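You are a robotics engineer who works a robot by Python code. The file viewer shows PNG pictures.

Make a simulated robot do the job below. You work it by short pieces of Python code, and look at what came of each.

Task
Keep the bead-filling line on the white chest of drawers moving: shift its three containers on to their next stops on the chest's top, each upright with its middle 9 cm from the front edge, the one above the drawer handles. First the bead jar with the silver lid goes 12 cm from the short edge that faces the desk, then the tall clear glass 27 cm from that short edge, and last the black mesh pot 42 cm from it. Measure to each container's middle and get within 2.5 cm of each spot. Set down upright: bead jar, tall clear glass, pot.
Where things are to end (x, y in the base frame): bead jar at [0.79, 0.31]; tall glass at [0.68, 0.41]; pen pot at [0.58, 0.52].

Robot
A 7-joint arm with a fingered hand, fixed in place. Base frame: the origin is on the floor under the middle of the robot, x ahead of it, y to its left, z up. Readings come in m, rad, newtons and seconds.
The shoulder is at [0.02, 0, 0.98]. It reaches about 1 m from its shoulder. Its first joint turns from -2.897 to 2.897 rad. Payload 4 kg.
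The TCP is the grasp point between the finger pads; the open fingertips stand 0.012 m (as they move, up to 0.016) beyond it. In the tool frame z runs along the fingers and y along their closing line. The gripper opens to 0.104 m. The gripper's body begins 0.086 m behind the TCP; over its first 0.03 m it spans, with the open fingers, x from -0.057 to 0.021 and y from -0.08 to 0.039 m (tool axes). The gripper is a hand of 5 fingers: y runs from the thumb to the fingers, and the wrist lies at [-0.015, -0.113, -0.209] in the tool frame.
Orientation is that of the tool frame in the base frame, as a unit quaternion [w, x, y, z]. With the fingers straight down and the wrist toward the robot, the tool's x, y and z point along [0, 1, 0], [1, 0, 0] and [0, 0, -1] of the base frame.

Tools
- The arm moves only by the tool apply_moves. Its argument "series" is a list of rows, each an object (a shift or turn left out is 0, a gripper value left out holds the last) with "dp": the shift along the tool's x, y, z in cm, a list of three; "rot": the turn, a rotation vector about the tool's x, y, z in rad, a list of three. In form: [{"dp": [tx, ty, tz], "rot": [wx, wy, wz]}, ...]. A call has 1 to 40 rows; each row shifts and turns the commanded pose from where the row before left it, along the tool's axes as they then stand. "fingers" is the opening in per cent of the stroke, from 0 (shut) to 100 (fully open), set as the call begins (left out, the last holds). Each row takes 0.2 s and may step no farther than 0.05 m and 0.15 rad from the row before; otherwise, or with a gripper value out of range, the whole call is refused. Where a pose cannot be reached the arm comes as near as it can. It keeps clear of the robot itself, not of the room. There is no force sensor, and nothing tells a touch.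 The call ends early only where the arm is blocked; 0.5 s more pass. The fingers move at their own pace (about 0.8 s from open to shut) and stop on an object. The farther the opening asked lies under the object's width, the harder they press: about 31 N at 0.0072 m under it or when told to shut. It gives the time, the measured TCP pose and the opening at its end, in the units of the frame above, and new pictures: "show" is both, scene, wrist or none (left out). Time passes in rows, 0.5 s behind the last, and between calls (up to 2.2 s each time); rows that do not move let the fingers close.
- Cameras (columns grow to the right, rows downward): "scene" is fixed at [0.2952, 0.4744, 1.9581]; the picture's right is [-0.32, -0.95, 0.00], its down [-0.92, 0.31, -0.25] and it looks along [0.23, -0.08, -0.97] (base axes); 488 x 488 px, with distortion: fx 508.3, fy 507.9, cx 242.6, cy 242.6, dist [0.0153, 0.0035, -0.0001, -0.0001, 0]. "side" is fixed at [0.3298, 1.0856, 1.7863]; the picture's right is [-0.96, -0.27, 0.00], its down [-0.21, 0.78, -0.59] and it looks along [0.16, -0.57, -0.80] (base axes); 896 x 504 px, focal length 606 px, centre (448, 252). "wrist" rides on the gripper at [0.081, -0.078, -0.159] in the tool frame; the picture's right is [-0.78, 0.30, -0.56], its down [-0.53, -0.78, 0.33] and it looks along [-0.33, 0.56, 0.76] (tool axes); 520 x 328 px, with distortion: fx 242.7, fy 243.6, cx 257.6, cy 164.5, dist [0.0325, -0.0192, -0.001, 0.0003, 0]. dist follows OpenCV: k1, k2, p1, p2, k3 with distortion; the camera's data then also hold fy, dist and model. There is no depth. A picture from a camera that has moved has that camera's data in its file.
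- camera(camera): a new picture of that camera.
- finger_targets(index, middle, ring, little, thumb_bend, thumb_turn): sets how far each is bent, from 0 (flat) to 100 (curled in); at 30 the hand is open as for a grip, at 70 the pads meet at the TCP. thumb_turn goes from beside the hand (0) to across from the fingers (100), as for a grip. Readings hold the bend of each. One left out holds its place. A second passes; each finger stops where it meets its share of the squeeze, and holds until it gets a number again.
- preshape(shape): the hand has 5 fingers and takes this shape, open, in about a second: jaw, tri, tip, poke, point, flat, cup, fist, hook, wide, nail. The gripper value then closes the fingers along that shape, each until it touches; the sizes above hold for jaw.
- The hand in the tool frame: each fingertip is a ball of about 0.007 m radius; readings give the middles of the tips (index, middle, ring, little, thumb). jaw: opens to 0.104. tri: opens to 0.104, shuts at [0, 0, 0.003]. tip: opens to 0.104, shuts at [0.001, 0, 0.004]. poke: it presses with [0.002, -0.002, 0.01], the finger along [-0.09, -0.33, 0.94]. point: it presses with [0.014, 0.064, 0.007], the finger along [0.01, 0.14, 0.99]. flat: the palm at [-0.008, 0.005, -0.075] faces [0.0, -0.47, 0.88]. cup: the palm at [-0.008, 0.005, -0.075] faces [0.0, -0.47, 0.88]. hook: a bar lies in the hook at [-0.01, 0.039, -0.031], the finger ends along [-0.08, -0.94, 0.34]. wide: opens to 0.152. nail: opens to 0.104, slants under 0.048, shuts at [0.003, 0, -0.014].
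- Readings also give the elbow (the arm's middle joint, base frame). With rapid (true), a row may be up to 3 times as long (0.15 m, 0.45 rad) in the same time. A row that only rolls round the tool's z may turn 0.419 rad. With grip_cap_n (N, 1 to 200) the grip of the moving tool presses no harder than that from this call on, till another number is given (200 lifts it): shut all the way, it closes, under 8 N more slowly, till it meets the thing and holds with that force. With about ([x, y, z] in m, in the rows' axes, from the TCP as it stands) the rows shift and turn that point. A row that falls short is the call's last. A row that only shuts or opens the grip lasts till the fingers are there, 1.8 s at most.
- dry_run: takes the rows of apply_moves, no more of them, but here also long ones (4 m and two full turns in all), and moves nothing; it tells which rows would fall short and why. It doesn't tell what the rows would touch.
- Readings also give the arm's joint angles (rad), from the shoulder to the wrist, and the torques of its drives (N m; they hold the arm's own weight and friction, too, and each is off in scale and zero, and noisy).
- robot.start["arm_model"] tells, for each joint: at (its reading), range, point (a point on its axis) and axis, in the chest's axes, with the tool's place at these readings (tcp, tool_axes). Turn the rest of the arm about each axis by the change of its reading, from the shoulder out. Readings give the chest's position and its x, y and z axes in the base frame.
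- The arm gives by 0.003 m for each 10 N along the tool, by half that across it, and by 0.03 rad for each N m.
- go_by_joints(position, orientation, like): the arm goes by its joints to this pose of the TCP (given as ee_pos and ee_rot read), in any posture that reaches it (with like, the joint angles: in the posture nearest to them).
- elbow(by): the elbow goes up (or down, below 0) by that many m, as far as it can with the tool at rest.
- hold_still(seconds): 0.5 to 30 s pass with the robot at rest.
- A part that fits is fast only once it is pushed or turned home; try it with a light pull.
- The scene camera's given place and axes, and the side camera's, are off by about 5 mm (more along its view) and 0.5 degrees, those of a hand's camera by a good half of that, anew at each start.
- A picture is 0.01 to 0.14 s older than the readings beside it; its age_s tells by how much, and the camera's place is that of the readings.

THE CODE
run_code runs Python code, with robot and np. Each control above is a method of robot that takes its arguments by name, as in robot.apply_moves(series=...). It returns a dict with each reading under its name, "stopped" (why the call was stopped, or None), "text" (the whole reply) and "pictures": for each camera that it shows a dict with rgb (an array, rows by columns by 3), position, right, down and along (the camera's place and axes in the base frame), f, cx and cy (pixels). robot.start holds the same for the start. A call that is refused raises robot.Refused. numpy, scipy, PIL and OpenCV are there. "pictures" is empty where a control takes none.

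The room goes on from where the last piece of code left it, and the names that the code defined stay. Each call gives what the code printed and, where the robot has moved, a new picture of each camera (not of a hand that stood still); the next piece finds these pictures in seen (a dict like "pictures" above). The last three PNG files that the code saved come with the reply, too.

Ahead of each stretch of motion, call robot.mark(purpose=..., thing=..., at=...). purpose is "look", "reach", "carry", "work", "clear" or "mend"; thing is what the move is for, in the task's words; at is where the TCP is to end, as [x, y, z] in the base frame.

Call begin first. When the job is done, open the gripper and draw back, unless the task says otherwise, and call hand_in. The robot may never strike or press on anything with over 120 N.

Request:
begin()

```text
The code runs in /workdir/runs/start0.
time_s: 0.0
ee_pos: [0.4267, 0.1127, 1.0908]
ee_rot: [0.0, 0.707, 0.707, 0.0]
gripper_width: 0.1032
shape: jaw
bend: [30.0, 30.0, 30.0, 30.0, 30.0, 97.0]
fingertips: [[0.0064, 0.0583, 0.0027], [-0.0104, 0.0587, 0.004], [-0.0283, 0.0595, 0.0], [-0.0435, 0.0576, -0.0183], [0.0, -0.0588, 0.0023]]
joint angles: [1.063, -0.466, 1.004, 1.89, 0.494, 0.88, -0.175]
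joint torques: [0.18, 4.59, -4.06, -9.71, 0.1, -1.06, -0.01]
elbow: [-0.0633, 0.1475, 1.3204]
chest position: [-0.0007, 0.0007, 0.981]
chest axes: [[1.0, 0.0, 0.0], [0.0, 1.0, 0.0], [0.0, 0.0, 1.0]]
at 0 s; pictures: scene, wrist, side
```

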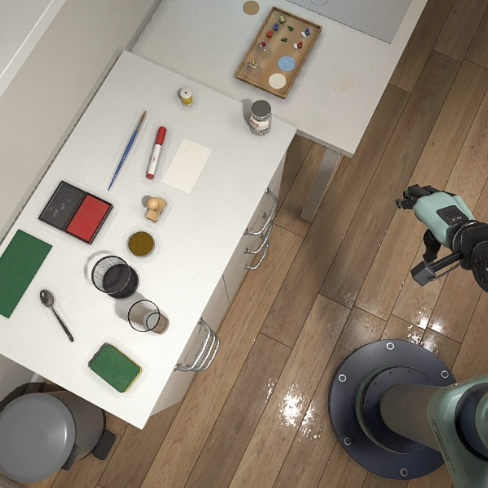

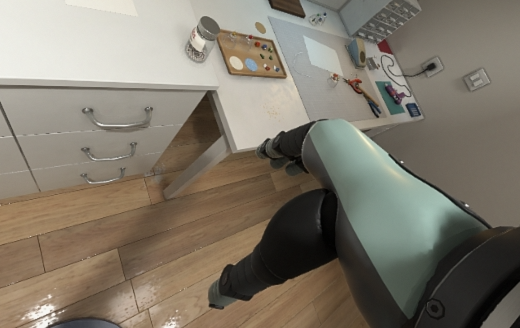

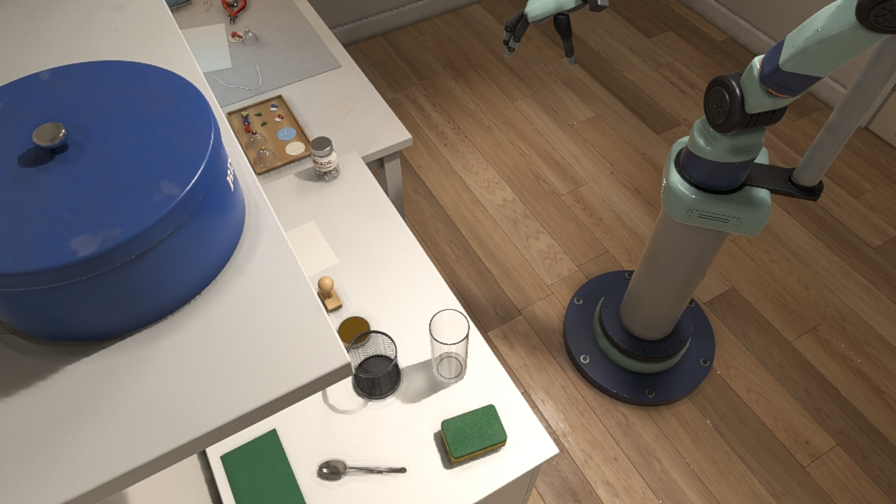

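```python
import numpy as np, cv2
from PIL import Image
s=robot.start
for k,v in s.items():
    if k not in('pictures','text'): print(k,v)
for c,p in s['pictures'].items():
    print(c,{k:(v if k!='rgb' else v.shape) for k,v in p.items()})
def up(img,box,sc,name):
    x0,y0,x1,y1=box
    im=Image.fromarray(img[y0:y1,x0:x1]).resize(((x1-x0)*sc,(y1-y0)*sc),Image.BICUBIC)
    im.save(name)
P0=s['pictures']
up(P0['scene']['rgb'],(0,0,488,488),2,'a.png')
up(P0['side']['rgb'],(200,80,600,504),3,'b.png')
up(P0['wrist']['rgb'],(0,0,520,328),2,'c.png')
```

```text
stopped None
time_s 0.0
ee_pos [0.4267, 0.1127, 1.0908]
ee_rot [0.0, 0.707, 0.707, 0.0]
gripper_width 0.1032
shape jaw
bend [30.0, 30.0, 30.0, 30.0, 30.0, 97.0]
fingertips [[0.0064, 0.0583, 0.0027], [-0.0104, 0.0587, 0.004], [-0.0283, 0.0595, 0.0], [-0.0435, 0.0576, -0.0183], [0.0, -0.0588, 0.0023]]
joint angles [1.063, -0.466, 1.004, 1.89, 0.494, 0.88, -0.175]
joint torques [0.18, 4.59, -4.06, -9.71, 0.1, -1.06, -0.01]
elbow [-0.0633, 0.1475, 1.3204]
chest position [-0.0007, 0.0007, 0.981]
chest axes [[1.0, 0.0, 0.0], [0.0, 1.0, 0.0], [0.0, 0.0, 1.0]]
arm_model {'at': [1.0636, -0.4653, 1.00304, 1.89072, 0.49306, 0.88, -0.17401], 'range': [[-2.86234, 2.86234], [-1.46608, 2.05949], [-2.56563, 2.56563], [0.03491, 2.6529], [-2.86234, 2.86234], [-2.00713, 2.00713], [-3.00197, 3.00197]], 'point': [[0.02, 0.0, -0.19], [0.02, 0.0, 0.0], [-0.0048, 0.0447, 0.1019], [-0.0628, 0.149, 0.3396], [0.0575, 0.1328, 0.3333], [0.3133, 0.0984, 0.3198], [0.3554, 0.0984, 0.2639]], 'axis': [[0.0, 0.0, -1.0], [0.8741, 0.4858, 0.0], [-0.218, 0.3922, 0.8937], [0.104, 0.9198, -0.3783], [0.9897, -0.1333, -0.0521], [0.1381, 0.9849, 0.1042], [0.6018, 0.0001, -0.7986]], 'slides': [False, False, False, False, False, False, False], 'tcp': [0.4267, 0.1134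, 0.1106], 'tool_axes': [[-0.0002, 1.0, 0.0], [1.0, 0.0002, 0.0], [0.0, 0.0, -1.0]]}
scene {'position': array([0.2952, 0.4744, 1.9581]), 'right': array([-0.3233, -0.9463,  0.    ]), 'down': array([-0.9173,  0.3134, -0.2455]), 'along': array([ 0.2323, -0.0794, -0.9694]), 'f': 508.3, 'cx': 242.6, 'cy': 242.6, 'fy': 507.9, 'dist': array([ 0.0153,  0.0035, -0.0001, -0.0001,  0.    ]), 'model': 'radial', 'age_s': 0.127, 'rgb': (488, 488, 3)}
wrist {'position': array([0.3478, 0.1943, 1.2504]), 'right': array([ 0.2971, -0.7751,  0.5577]), 'down': array([-0.7757, -0.5364, -0.3323]), 'along': array([ 0.5567, -0.3339, -0.7606]), 'f': 242.7, 'cx': 257.6, 'cy': 164.5, 'fy': 243.6, 'dist': array([ 0.0325, -0.0192, -0.001 ,  0.0003,  0.    ]), 'model': 'radial', 'age_s': 0.122, 'rgb': (328, 520, 3)}
side {'position': array([0.3298, 1.0856, 1.7863]), 'right': array([-0.9638, -0.2668,  0.    ]), 'down': array([-0.2146,  0.7754, -0.5939]), 'along': array([ 0.1584, -0.5724, -0.8045]), 'f': 605.7, 'cx': 448.0, 'cy': 252.0, 'age_s': 0.097, 'rgb': (504, 896, 3)}
at 0 s; pictures: a.png, b.png, c.png
```

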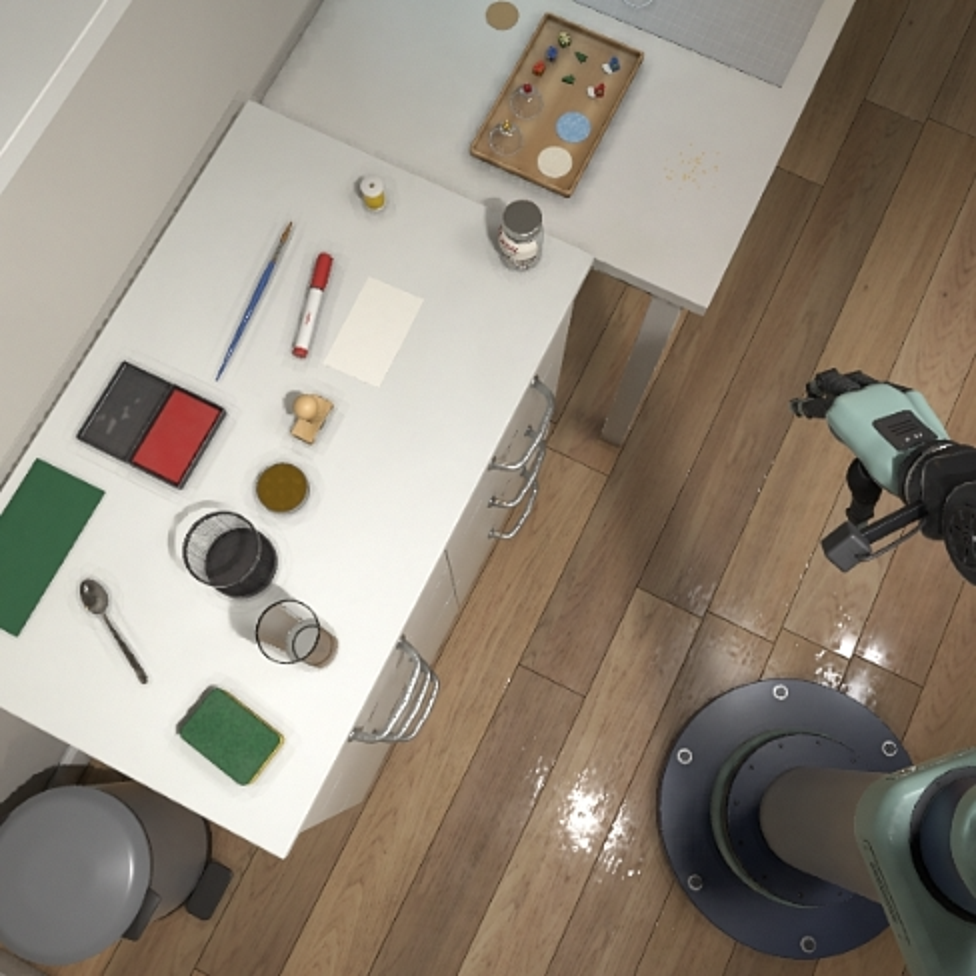

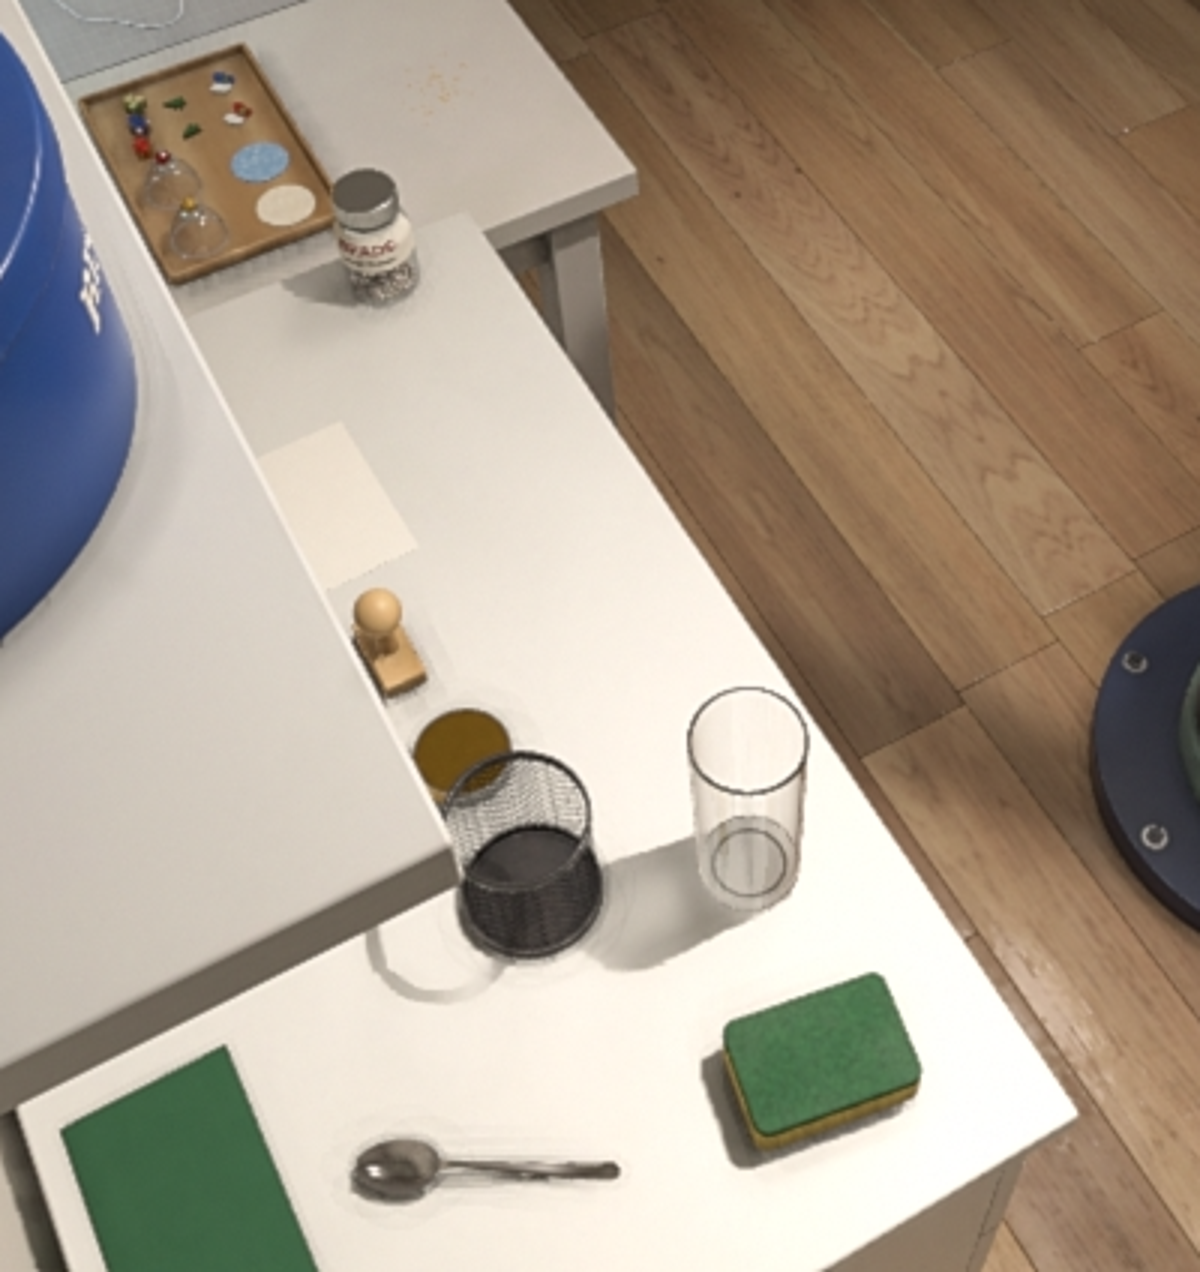

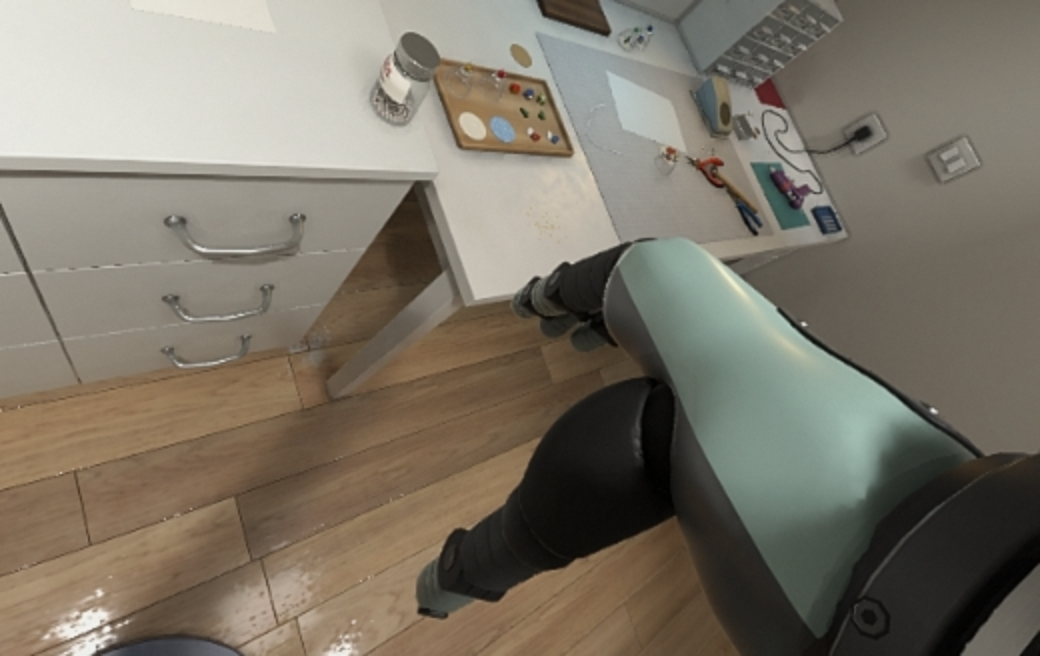

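```python
def ray(p,u,v):
    fx=p['f'];fy=p.get('fy',fx)
    K=np.array([[fx,0,p['cx']],[0,fy,p['cy']],[0,0,1.]])
    d=np.array(p.get('dist',np.zeros(5)),float)
    x,y=cv2.undistortPoints(np.array([[[u,v]]],float),K,d)[0,0]
    r=np.array(p['right'])*x+np.array(p['down'])*y+np.array(p['along'])
    return np.array(p['position'],float),r/np.linalg.norm(r)
def proj(p,X):
    X=np.atleast_2d(X)-np.array(p['position'])
    c=np.stack([X@p['right'],X@p['down'],X@p['along']],1)
    x=c[:,0]/c[:,2];y=c[:,1]/c[:,2]
    k1,k2,p1,p2,k3=p.get('dist',np.zeros(5))
    r2=x*x+y*y;g=1+k1*r2+k2*r2**2+k3*r2**3
    xd=x*g+2*p1*x*y+p2*(r2+2*x*x);yd=y*g+p1*(r2+2*y*y)+2*p2*x*y
    return np.stack([xd*p['f']+p['cx'],yd*p.get('fy',p['f'])+p['cy']],1)
def onz(p,u,v,z):
    o,r=ray(p,u,v);return o+r*(z-o[2])/r[2]
def tri(*obs):
    A=np.zeros((3,3));b=np.zeros(3);rs=[]
    for p,u,v in obs:
        o,r=ray(p,u,v);M=np.eye(3)-np.outer(r,r);A+=M;b+=M@o;rs.append((o,M))
    X=np.linalg.solve(A,b)
    return X.round(4),[round(float(np.linalg.norm(M@(X-o))),4) for o,M in rs]
from PIL import ImageDraw
def crop(img,box,sc,name=None,grid=10,pts=None):
    x0,y0,x1,y1=box
    im=Image.fromarray(img[y0:y1,x0:x1]).resize(((x1-x0)*sc,(y1-y0)*sc),Image.BICUBIC)
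    d=ImageDraw.Draw(im)
    if grid:
        for x in range((x0//grid+1)*grid,x1,grid):
            X=(x-x0+.5)*sc; d.line([(X,0),(X,8)],fill=(255,0,0)); d.text((X+2,8),str(x),fill=(255,0,0))
        for y in range((y0//grid+1)*grid,y1,grid):
            Y=(y-y0+.5)*sc; d.line([(0,Y),(8,Y)],fill=(255,0,0)); d.text((10,Y-5),str(y),fill=(255,0,0))
    if pts is not None:
        for P,col in pts:
            for u,v in P:
                X=(u-x0+.5)*sc;Y=(v-y0+.5)*sc
                d.ellipse([X-1.2,Y-1.2,X+1.2,Y+1.2],fill=col)
    if name: im.save(name)
    return im
def hcat(ims,name):
    W=sum(i.width for i in ims);H=max(i.height for i in ims)
    o=Image.new('RGB',(W,H));x=0
    for i in ims:o.paste(i,(x,0));x+=i.width
    o.save(name)
sc,sd,wr=P0['scene'],P0['side'],P0['wrist']
hcat([crop(sc['rgb'],(235,85,305,150),8),crop(sd['rgb'],(300,125,370,190),8),crop(wr['rgb'],(170,5,230,100),7)],'a.png')
hcat([crop(sc['rgb'],(80,220,180,345),7),crop(sd['rgb'],(330,295,480,410),6)],'b.png')
print('corner near desk',tri((sc,296.5,128.5),(sd,355.5,151),(wr,218.5,86)))
print('corner far',tri((sc,142,428),(sd,558.5,450.5)))
```

```text
corner near desk (array([0.8031, 0.1663, 0.8064]), [0.0066, 0.0014, 0.0058])
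corner far (array([0.2479, 0.7193, 0.79  ]), [0.0056, 0.0056])
at 0 s; pictures: a.png, b.png
```

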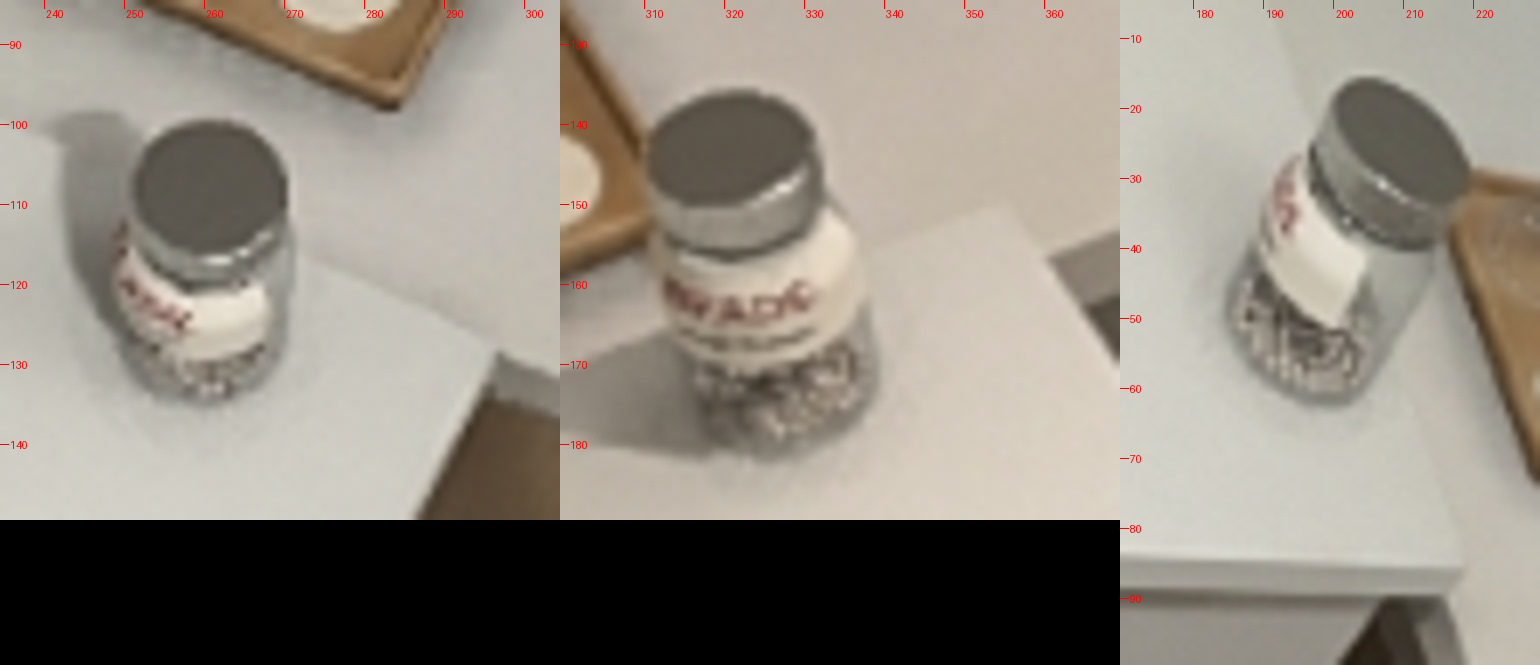

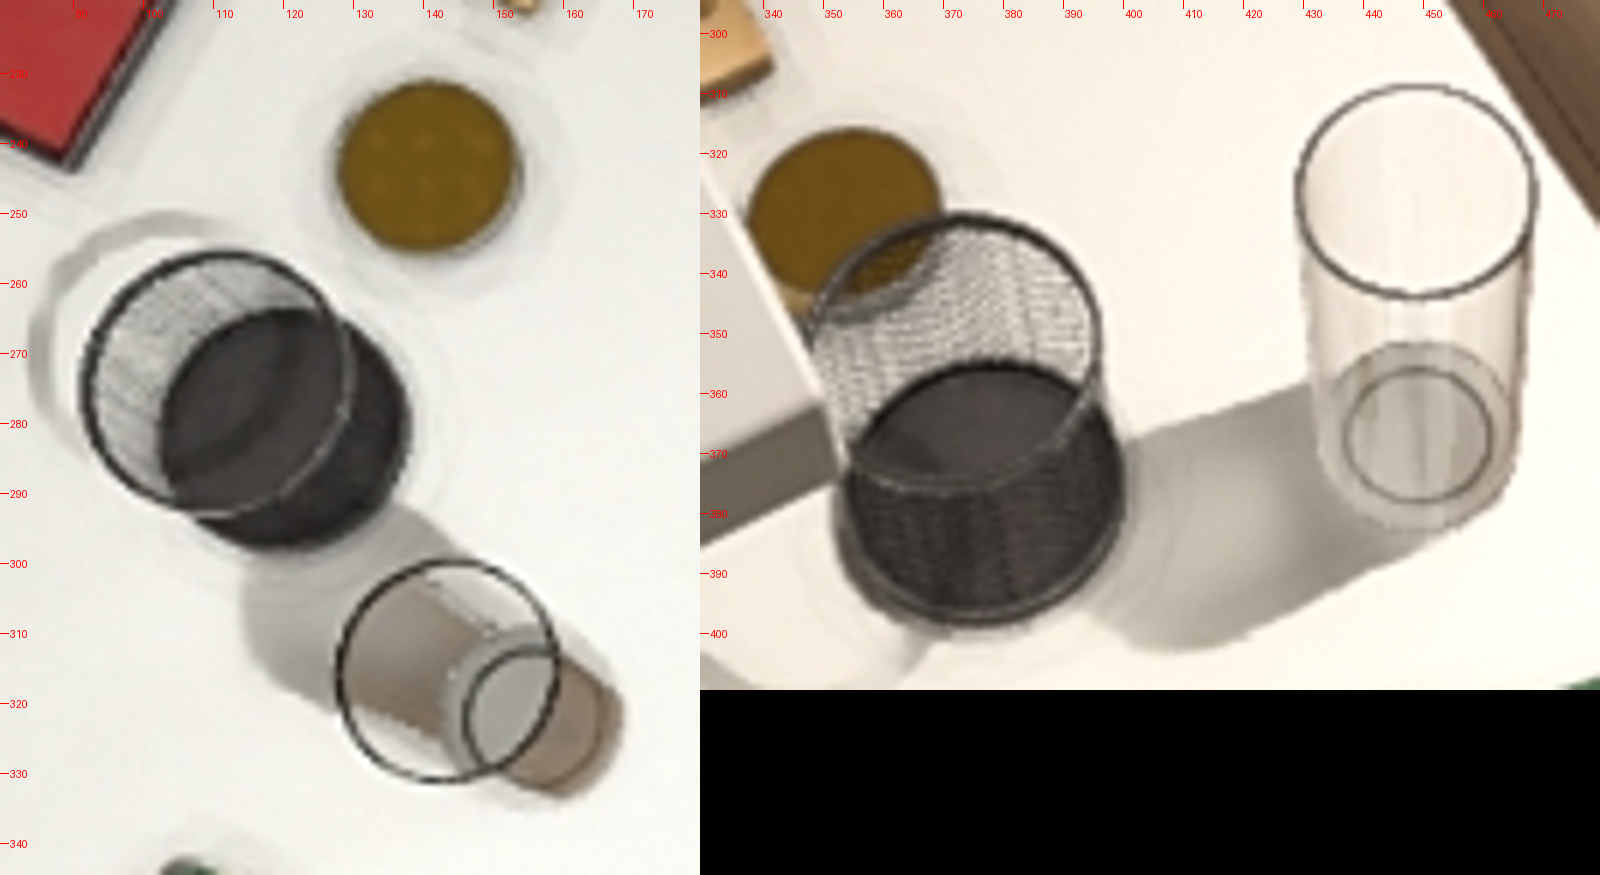

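```python
print('lid',tri((sc,260.5,107.8),(sd,320.8,142.8),(wr,209.3,24.5)), tri((sc,260.5,107.8),(sd,320.8,142.8)))
print('glass rim',tri((sc,143.5,315.3),(sd,448.8,326.3)))
print('glass bot',tri((sc,155.5,322),(sd,449,366.8)))
print('pot rim',tri((sc,110.3,274.3),(sd,371.7,353.3)))
print('pot bot',tri((sc,120.3,280.7),(sd,376.5,376)))
print('tin',tri((sc,140.5,243.3),(sd,353.5,329.5)))
hcat([crop(sc['rgb'],(320,330,460,488),6),crop(sd['rgb'],(555,260,725,415),5)],'a.png')
hcat([crop(sc['rgb'],(385,170,488,300),7),crop(sd['rgb'],(490,0,620,80),7)],'b.png')
hcat([crop(sc['rgb'],(225,0,375,170),5),crop(sd['rgb'],(215,80,425,190),5)],'c.png')
```

```text
lid (array([0.8356, 0.2523, 0.9006]), [0.0068, 0.0014, 0.0069]) (array([0.8426, 0.2434, 0.8912]), [0.0001, 0.0001])
glass rim (array([0.4584, 0.6258, 0.9423]), [0.0027, 0.0027])
glass bot (array([0.4583, 0.626 , 0.7972]), [0.0032, 0.0032])
pot rim (array([0.5754, 0.6772, 0.8846]), [0.0022, 0.0022])
pot bot (array([0.5767, 0.6763, 0.795 ]), [0.0025, 0.0025])
tin (array([0.6442, 0.6059, 0.8081]), [0.0018, 0.0018])
at 0 s; pictures: a.png, b.png, c.png
```

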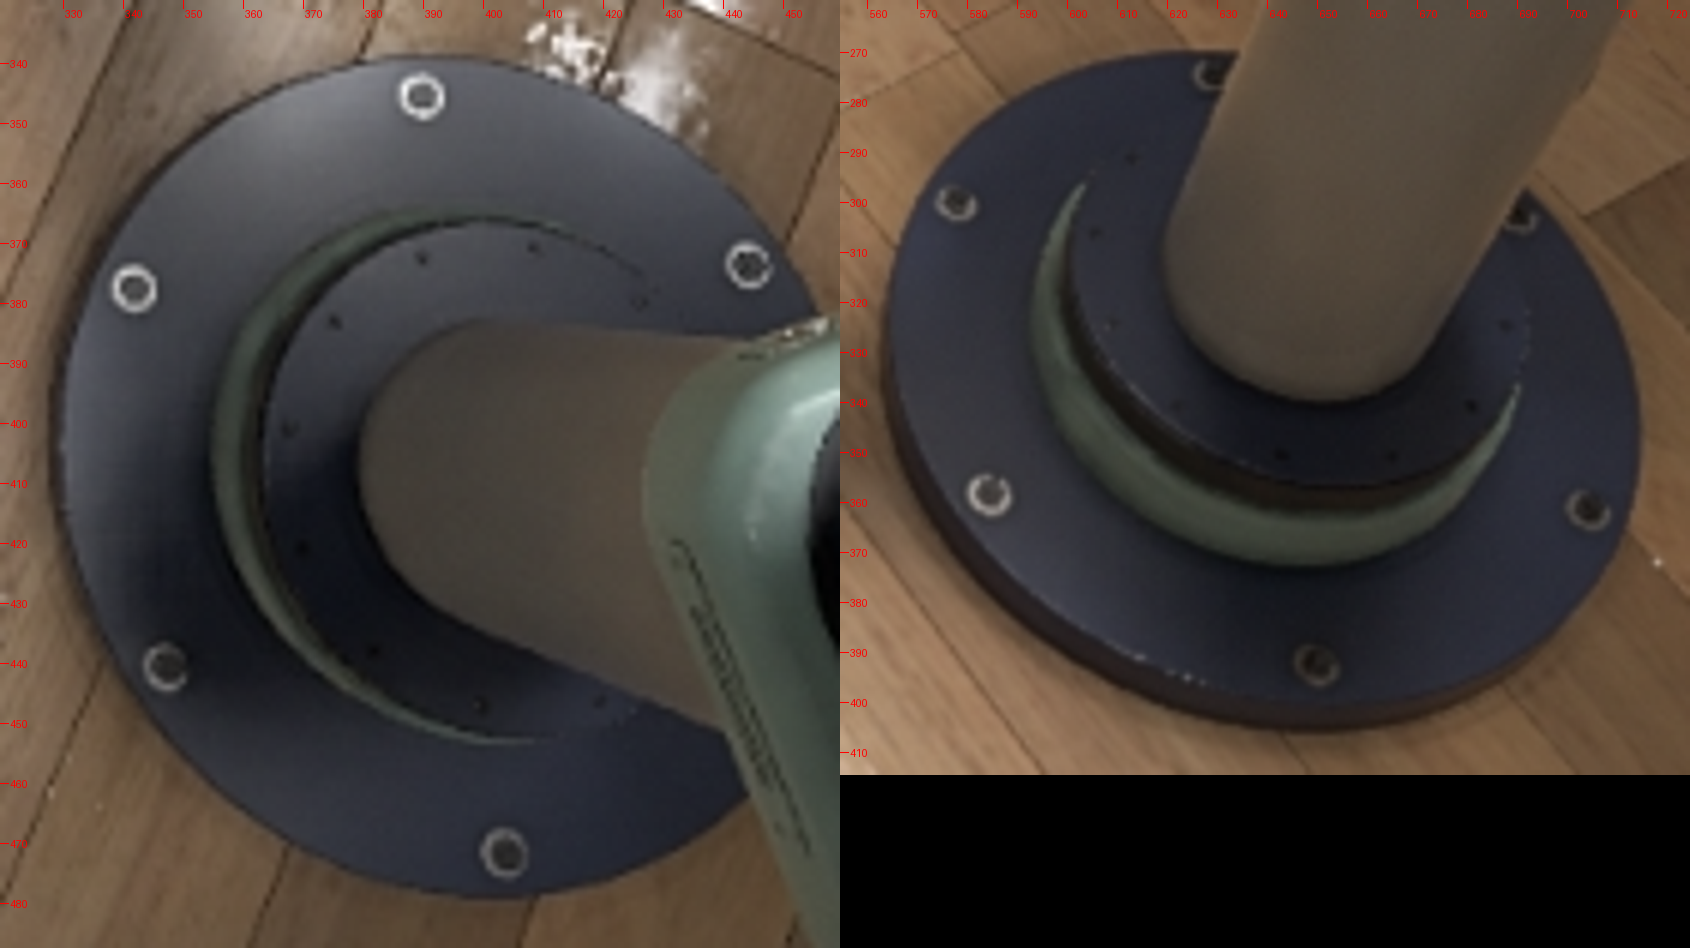

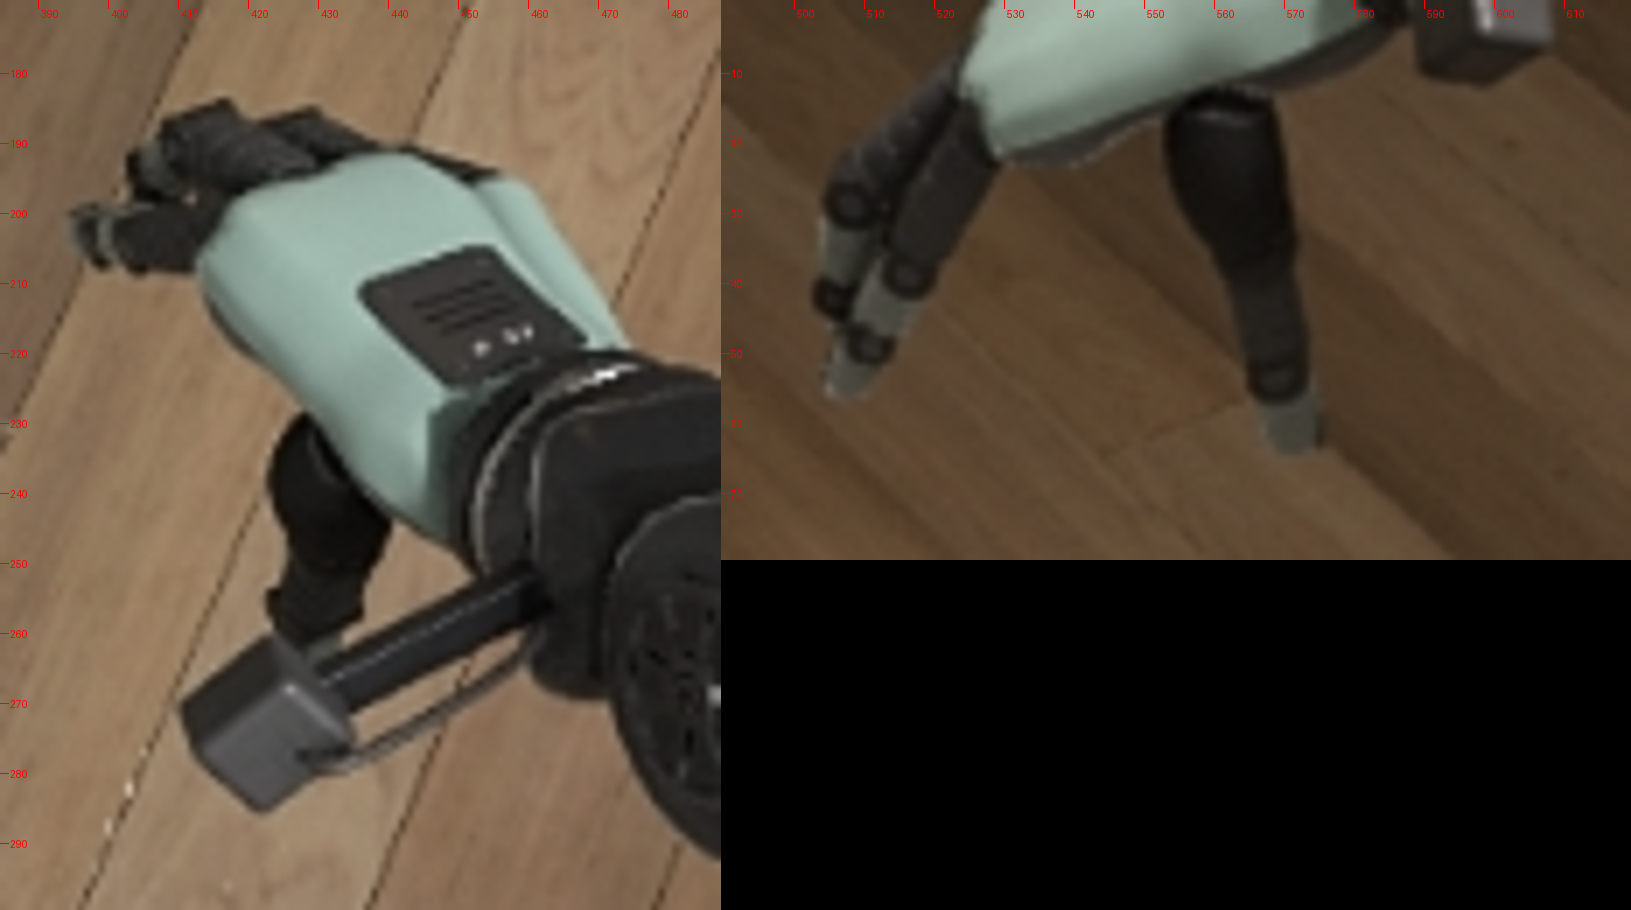

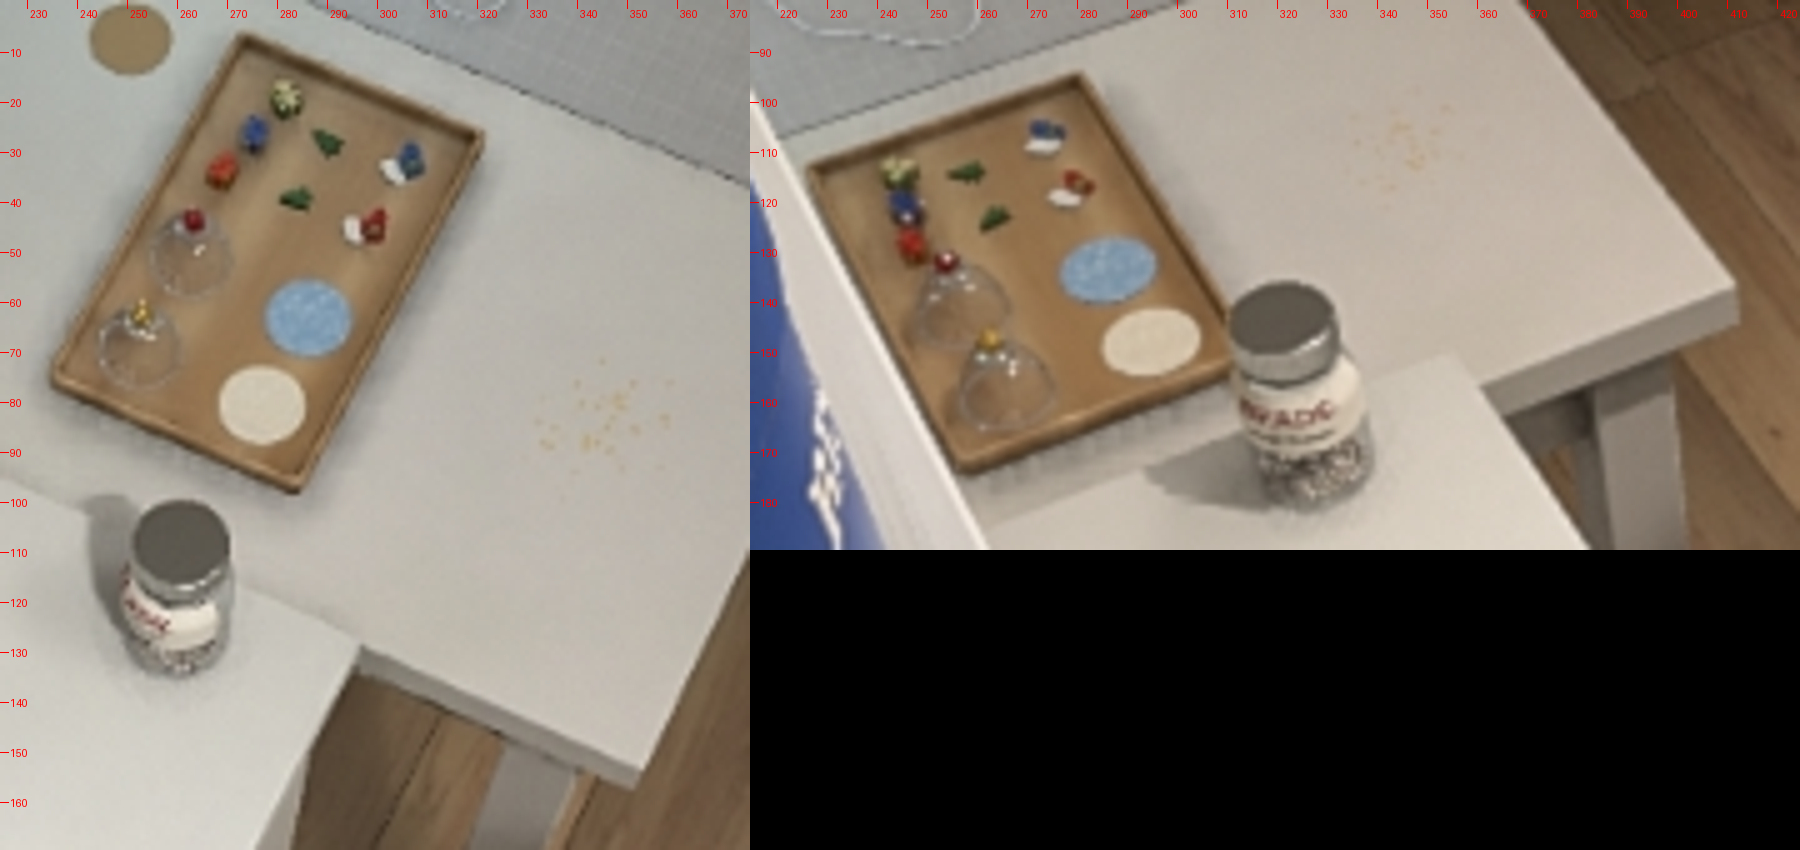

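```python
from scipy.spatial.transform import Rotation as Rot
def RT(r):
    q=r['ee_rot'];return Rot.from_quat([q[1],q[2],q[3],q[0]]).as_matrix(),np.array(r['ee_pos'])
bs=[(389.7,345.4),(341.7,377.4),(347,440.4),(403.5,471.6),(444.2,373.5)]
bd=[(577.8,299.7),(584.4,358.2),(649.8,392.4),(704.2,361.2),(629,274.2)]
for a,b in zip(bs,bd): print(tri((sc,*a),(sd,*b)))
R,T=RT(s)
tips=np.array(s['fingertips'])@R.T+T
print(proj(sd,tips).round(1),proj(sc,tips).round(1),proj(wr,tips).round(1))
hcat([crop(wr['rgb'],(210,15,310,160),7),crop(wr['rgb'],(195,255,265,325),7)],'a.png')
hcat([crop(sc['rgb'],(0,320,160,440),6),crop(sd['rgb'],(425,390,575,504),6)],'b.png')
hcat([crop(sc['rgb'],(135,125,225,230),6),crop(sd['rgb'],(275,210,365,320),6),crop(wr['rgb'],(50,0,150,30),6)],'c.png')
```

```text
(array([ 0.2038, -0.0619,  0.0685]), [0.0053, 0.0053])
(array([0.1539, 0.1445, 0.0648]), [0.0064, 0.0064])
(array([-0.0504,  0.2059,  0.0659]), [0.0076, 0.0076])
(array([-0.2028,  0.062 ,  0.0758]), [0.0075, 0.0075])
(array([ 0.0509, -0.2046,  0.0772]), [0.0054, 0.0054])
[[505.6  56.4]
 [507.2  51.7]
 [508.9  44.3]
 [512.3  31.5]
 [568.1  64.4]] [[395.4 202.7]
 [403.7 199.8]
 [413.4 195.7]
 [425.2 190.5]
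 [425.3 261.7]] [[266.8 151.3]
 [279.5 161.3]
 [296.1 169.3]
 [321.  173.3]
 [225.8 288.8]]
at 0 s; pictures: a.png, b.png, c.png
```

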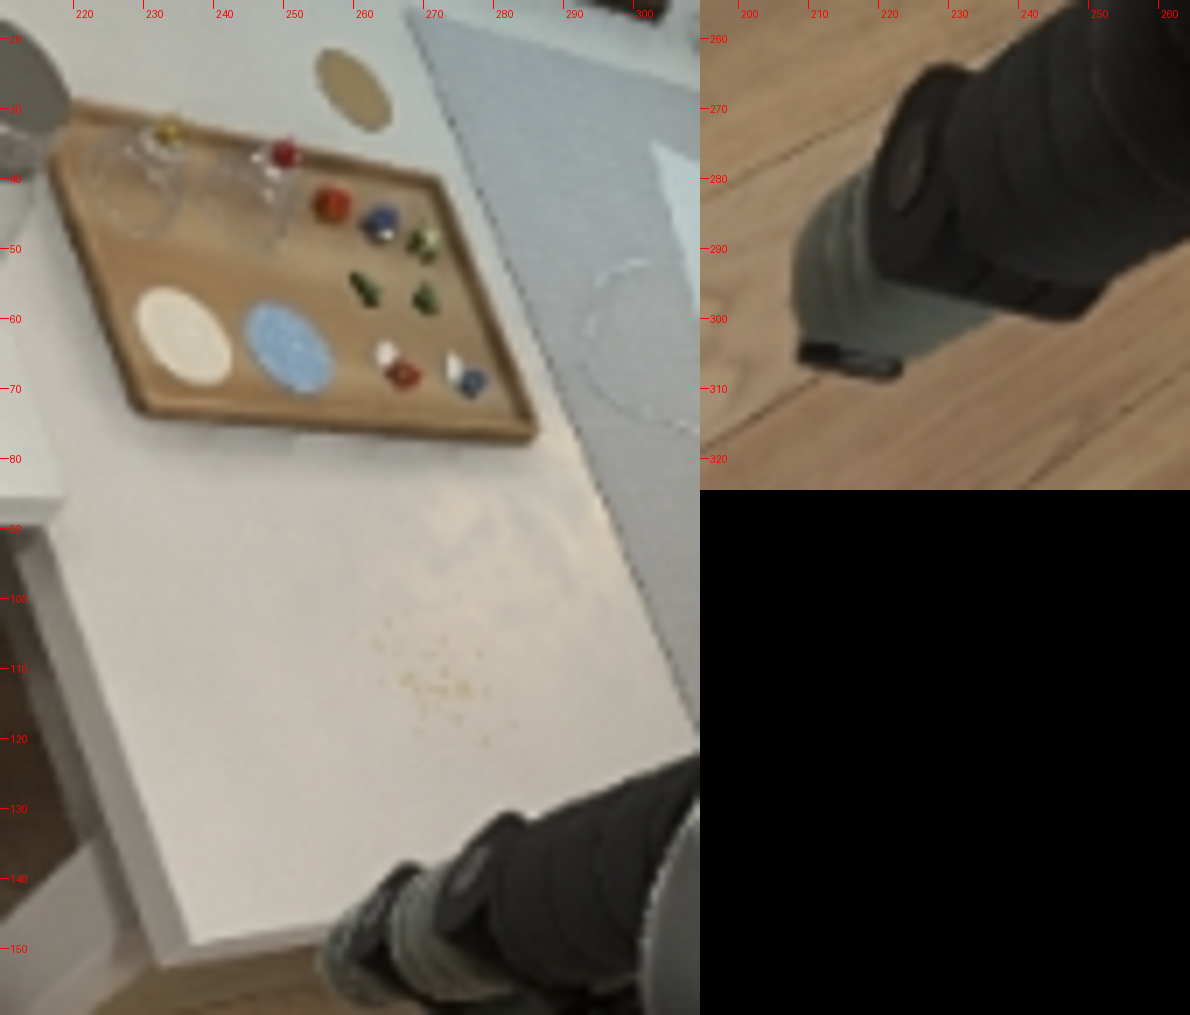

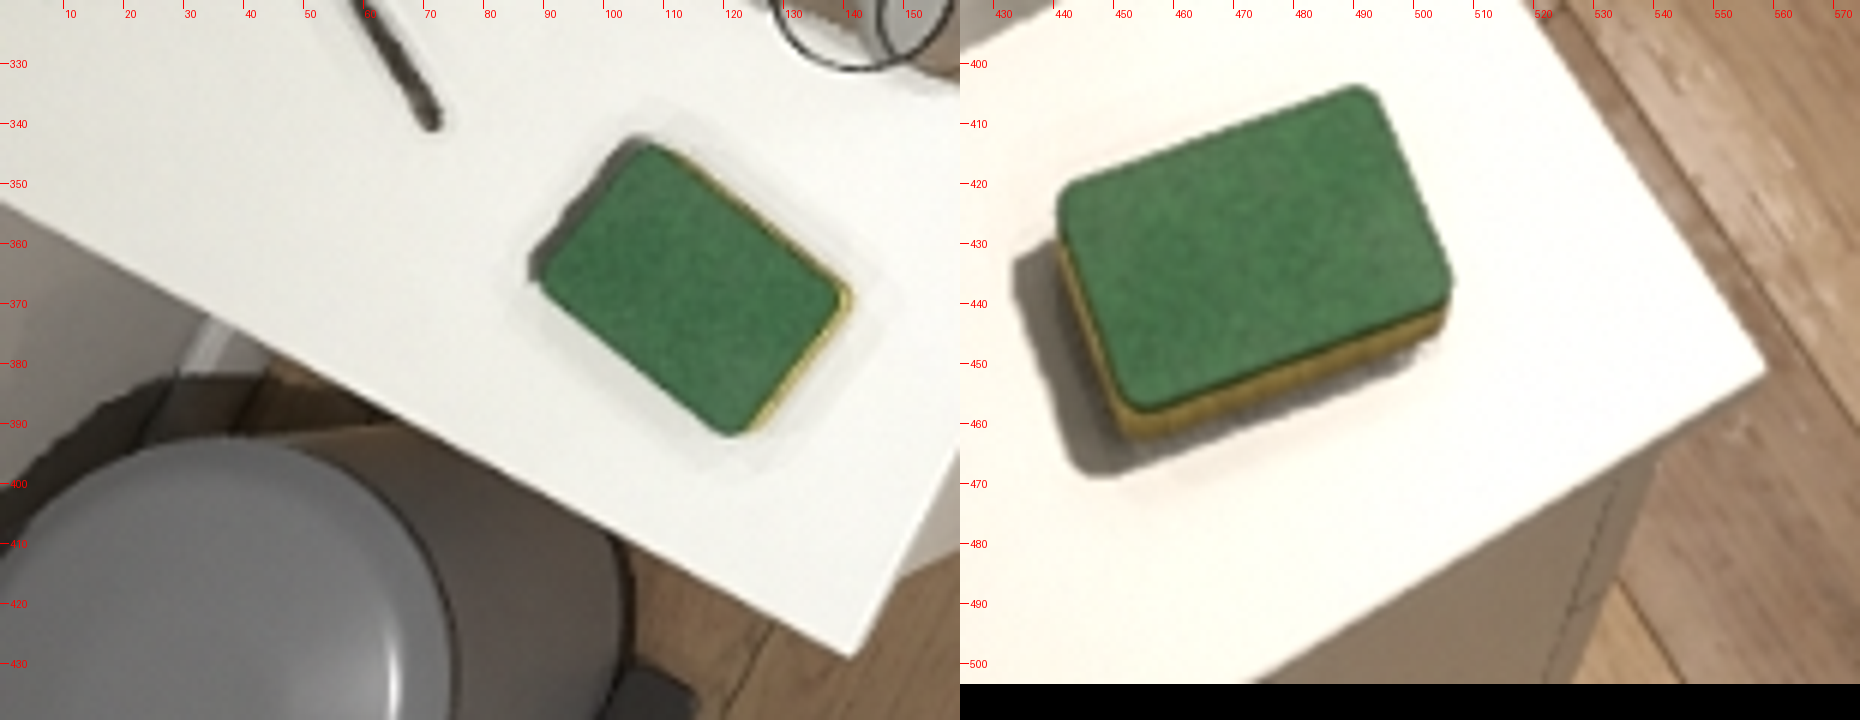

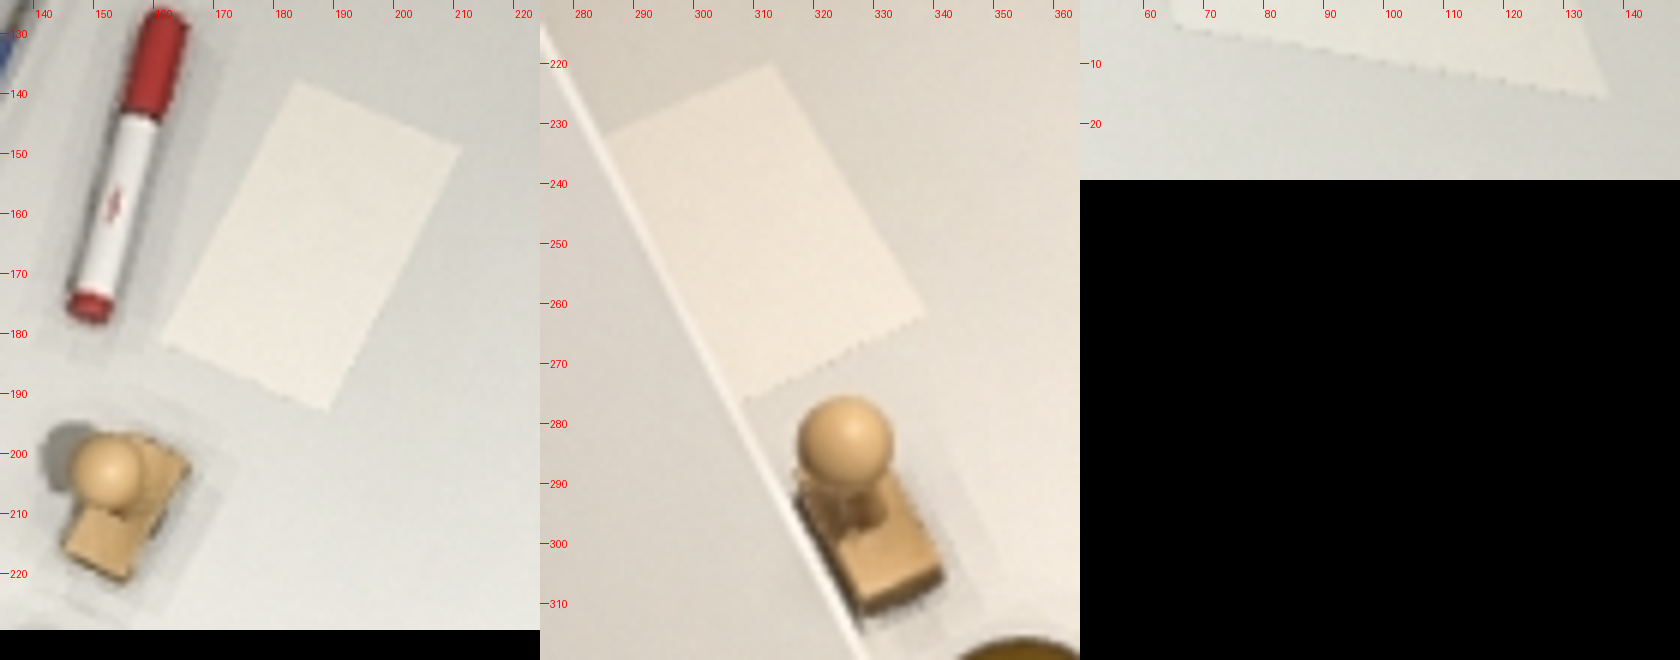

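```python
from scipy.optimize import least_squares
def corr(p,d):
    # d: 3 shift (cam axes), 3 rot (cam axes)
    M=np.stack([p['right'],p['down'],p['along']],1)
    u,_,vt=np.linalg.svd(M);M=u@vt
    M2=M@Rot.from_rotvec(d[3:]).as_matrix()
    q=dict(p);q['position']=np.array(p['position'])+M@d[:3];q['right'],q['down'],q['along']=M2.T
    return q
# name: (obs list, top?) obs=(camkey,pic,u,v,sig)
def O(c,p,u,v,sg=0.5): return (c,p,u,v,sg)
LM={
'lid':[O(0,sc,260.5,107.8),O(1,sd,320.8,142.8),O(2,wr,209.3,24.5)],
'grim':[O(0,sc,143.5,315.3),O(1,sd,448.8,326.3)],
'gbot':[O(0,sc,155.5,322),O(1,sd,449,366.8)],
'prim':[O(0,sc,110.3,274.3),O(1,sd,371.7,353.3)],
'pbot':[O(0,sc,120.3,280.7),O(1,sd,376.5,376)],
'tin':[O(0,sc,140.5,243.3),O(1,sd,353.5,329.5)],
'Tc1':[O(0,sc,296.5,128.5,1),O(1,sd,355.5,150.3,1),O(2,wr,218.8,85.7)],
'Tc2':[O(0,sc,141.3,429.2),O(1,sd,559.2,451.2)],
'Tp1':[O(0,sc,211.3,149),O(1,sd,313,219.7),O(2,wr,137.7,16)],
'Tp2':[O(0,sc,189.2,193.2),O(1,sd,339.2,262),O(2,wr,64.7,3.8)],
'stamp':[O(0,sc,152.5,203.3),O(1,sd,325.3,283.3)],
'white':[O(0,sc,277,80.5),O(1,sd,294.8,147.8),O(2,wr,235.8,62.5)],
'blue':[O(0,sc,286.3,63.1),O(1,sd,286.2,133.4),O(2,wr,250.6,64.1)],
'redb':[O(0,sc,263.3,43.4),O(1,sd,253.8,131.8),O(2,wr,250.2,36.5)],
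'yelb':[O(0,sc,253,62.3),O(1,sd,262.8,147.2),O(2,wr,233.6,33.2)],
'desk':[O(0,sc,353,153.2),O(1,sd,411.5,136.4),O(2,wr,236.8,149.4)],
'sponge':[O(0,sc,114.5,367.8),O(1,sd,473.3,430.7)],
}
KN=[(1,sd,tips[0],(507.3,53.2),1.5),(1,sd,tips[4],(571,60.8),1.5),(0,sc,tips[0],(397.3,203.5),1.5)]
def BA(LM,KN):
    names=list(LM)
    X0=[tri(*[(p,u,v) for c,p,u,v,g in LM[n]])[0] for n in names]
    x0=np.concatenate([np.zeros(18),[0.212,-0.29,0.06,0.79],np.ravel(X0)])
    def res(x):
        D=x[:18].reshape(3,6);r,a,zb,zt=x[18:22];X=dict(zip(names,x[22:].reshape(-1,3)))
        out=[]
        for i in range(3):
            k=1 if i<2 else .6
            out+=list(D[i]/(k*np.array([.004,.004,.007,.007,.007,.007])))
        for n in names:
            for c,p,u,v,g in LM[n]: out+=list((proj(corr(p,D[c]),X[n])[0]-(u,v))/g)
            if n[0]=='T': out.append((X[n][2]-zt)/.0005)
        for k,(A,B) in zip([0,1,2,3,-1],zip(bs,bd)):
            Pp=[r*np.cos(a+k*np.pi/3),r*np.sin(a+k*np.pi/3),zb]
            out+=list((proj(corr(sc,D[0]),Pp)[0]-A)/.5)+list((proj(corr(sd,D[1]),Pp)[0]-B)/.5)
        for c,p,Pp,uv,g in KN: out+=list((proj(corr(p,D[c]),Pp)[0]-uv)/g)
        out+=list((X['grim']-X['gbot'])[:2]/.0005)+list((X['prim']-X['pbot'])[:2]/.0005)
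        return np.array(out)
    o=least_squares(res,x0,loss='soft_l1')
    x=o.x;cov=np.linalg.inv(o.jac.T@o.jac);sg=np.sqrt(np.diag(cov))
    print('cost',o.cost,len(o.fun),'maxres',np.abs(o.fun).max());print(x[:18].reshape(3,6).round(4),x[18:22].round(4),sg[18:22].round(4))
    X=dict(zip(names,x[22:].reshape(-1,3)))
    for n,g in zip(names,sg[22:].reshape(-1,3)):print(n,X[n].round(4),g.round(4))
    return x[:18].reshape(3,6),X,x[21]
D,X,ZT=BA(LM,KN)
```

```text
cost 7.412734320265315 138 maxres 1.2028761475857401
[[-0.0022 -0.0014 -0.0084 -0.0044 -0.0036 -0.0067]
 [ 0.0014  0.0008  0.0058 -0.0026 -0.0044  0.001 ]
 [ 0.0027  0.0002  0.0045 -0.0033  0.0036 -0.    ]] [ 0.2145 -0.2828  0.057   0.8001] [0.0013 0.0043 0.009  0.0038]
lid [0.8422 0.2521 0.8922] [0.0039 0.0027 0.0035]
grim [0.4568 0.6331 0.9485] [0.0022 0.0029 0.0037]
gbot [0.4568 0.6332 0.8043] [0.0023 0.0029 0.0043]
prim [0.5726 0.6846 0.8931] [0.0029 0.0033 0.0039]
pbot [0.5728 0.6845 0.8067] [0.0029 0.0033 0.0043]
tin [0.6409 0.6145 0.8172] [0.0032 0.0031 0.0043]
Tc1 [0.8088 0.1652 0.8   ] [0.0039 0.003  0.0038]
Tc2 [0.2458 0.7268 0.8   ] [0.0023 0.0034 0.0038]
Tp1 [0.8221 0.3843 0.8001] [0.004  0.0028 0.0038]
Tp2 [0.7285 0.471  0.8001] [0.0034 0.0028 0.0038]
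stamp [0.7115 0.558  0.8574] [0.0035 0.003  0.0042]
white [0.9746 0.1565 0.7559] [0.0051 0.0034 0.0047]
blue [1.0157 0.1158 0.756 ] [0.0054 0.0036 0.0048]
redb [1.0694 0.1636 0.7907] [0.0057 0.0036 0.0046]
yelb [1.0243 0.2073 0.7918] [0.0053 0.0033 0.0044]
desk [0.7178 0.0387 0.7497] [0.0034 0.0033 0.005 ]
sponge [0.3863 0.7416 0.8289] [0.0024 0.0034 0.0042]
at 0 s; pictures: none, as the robot has not moved
```

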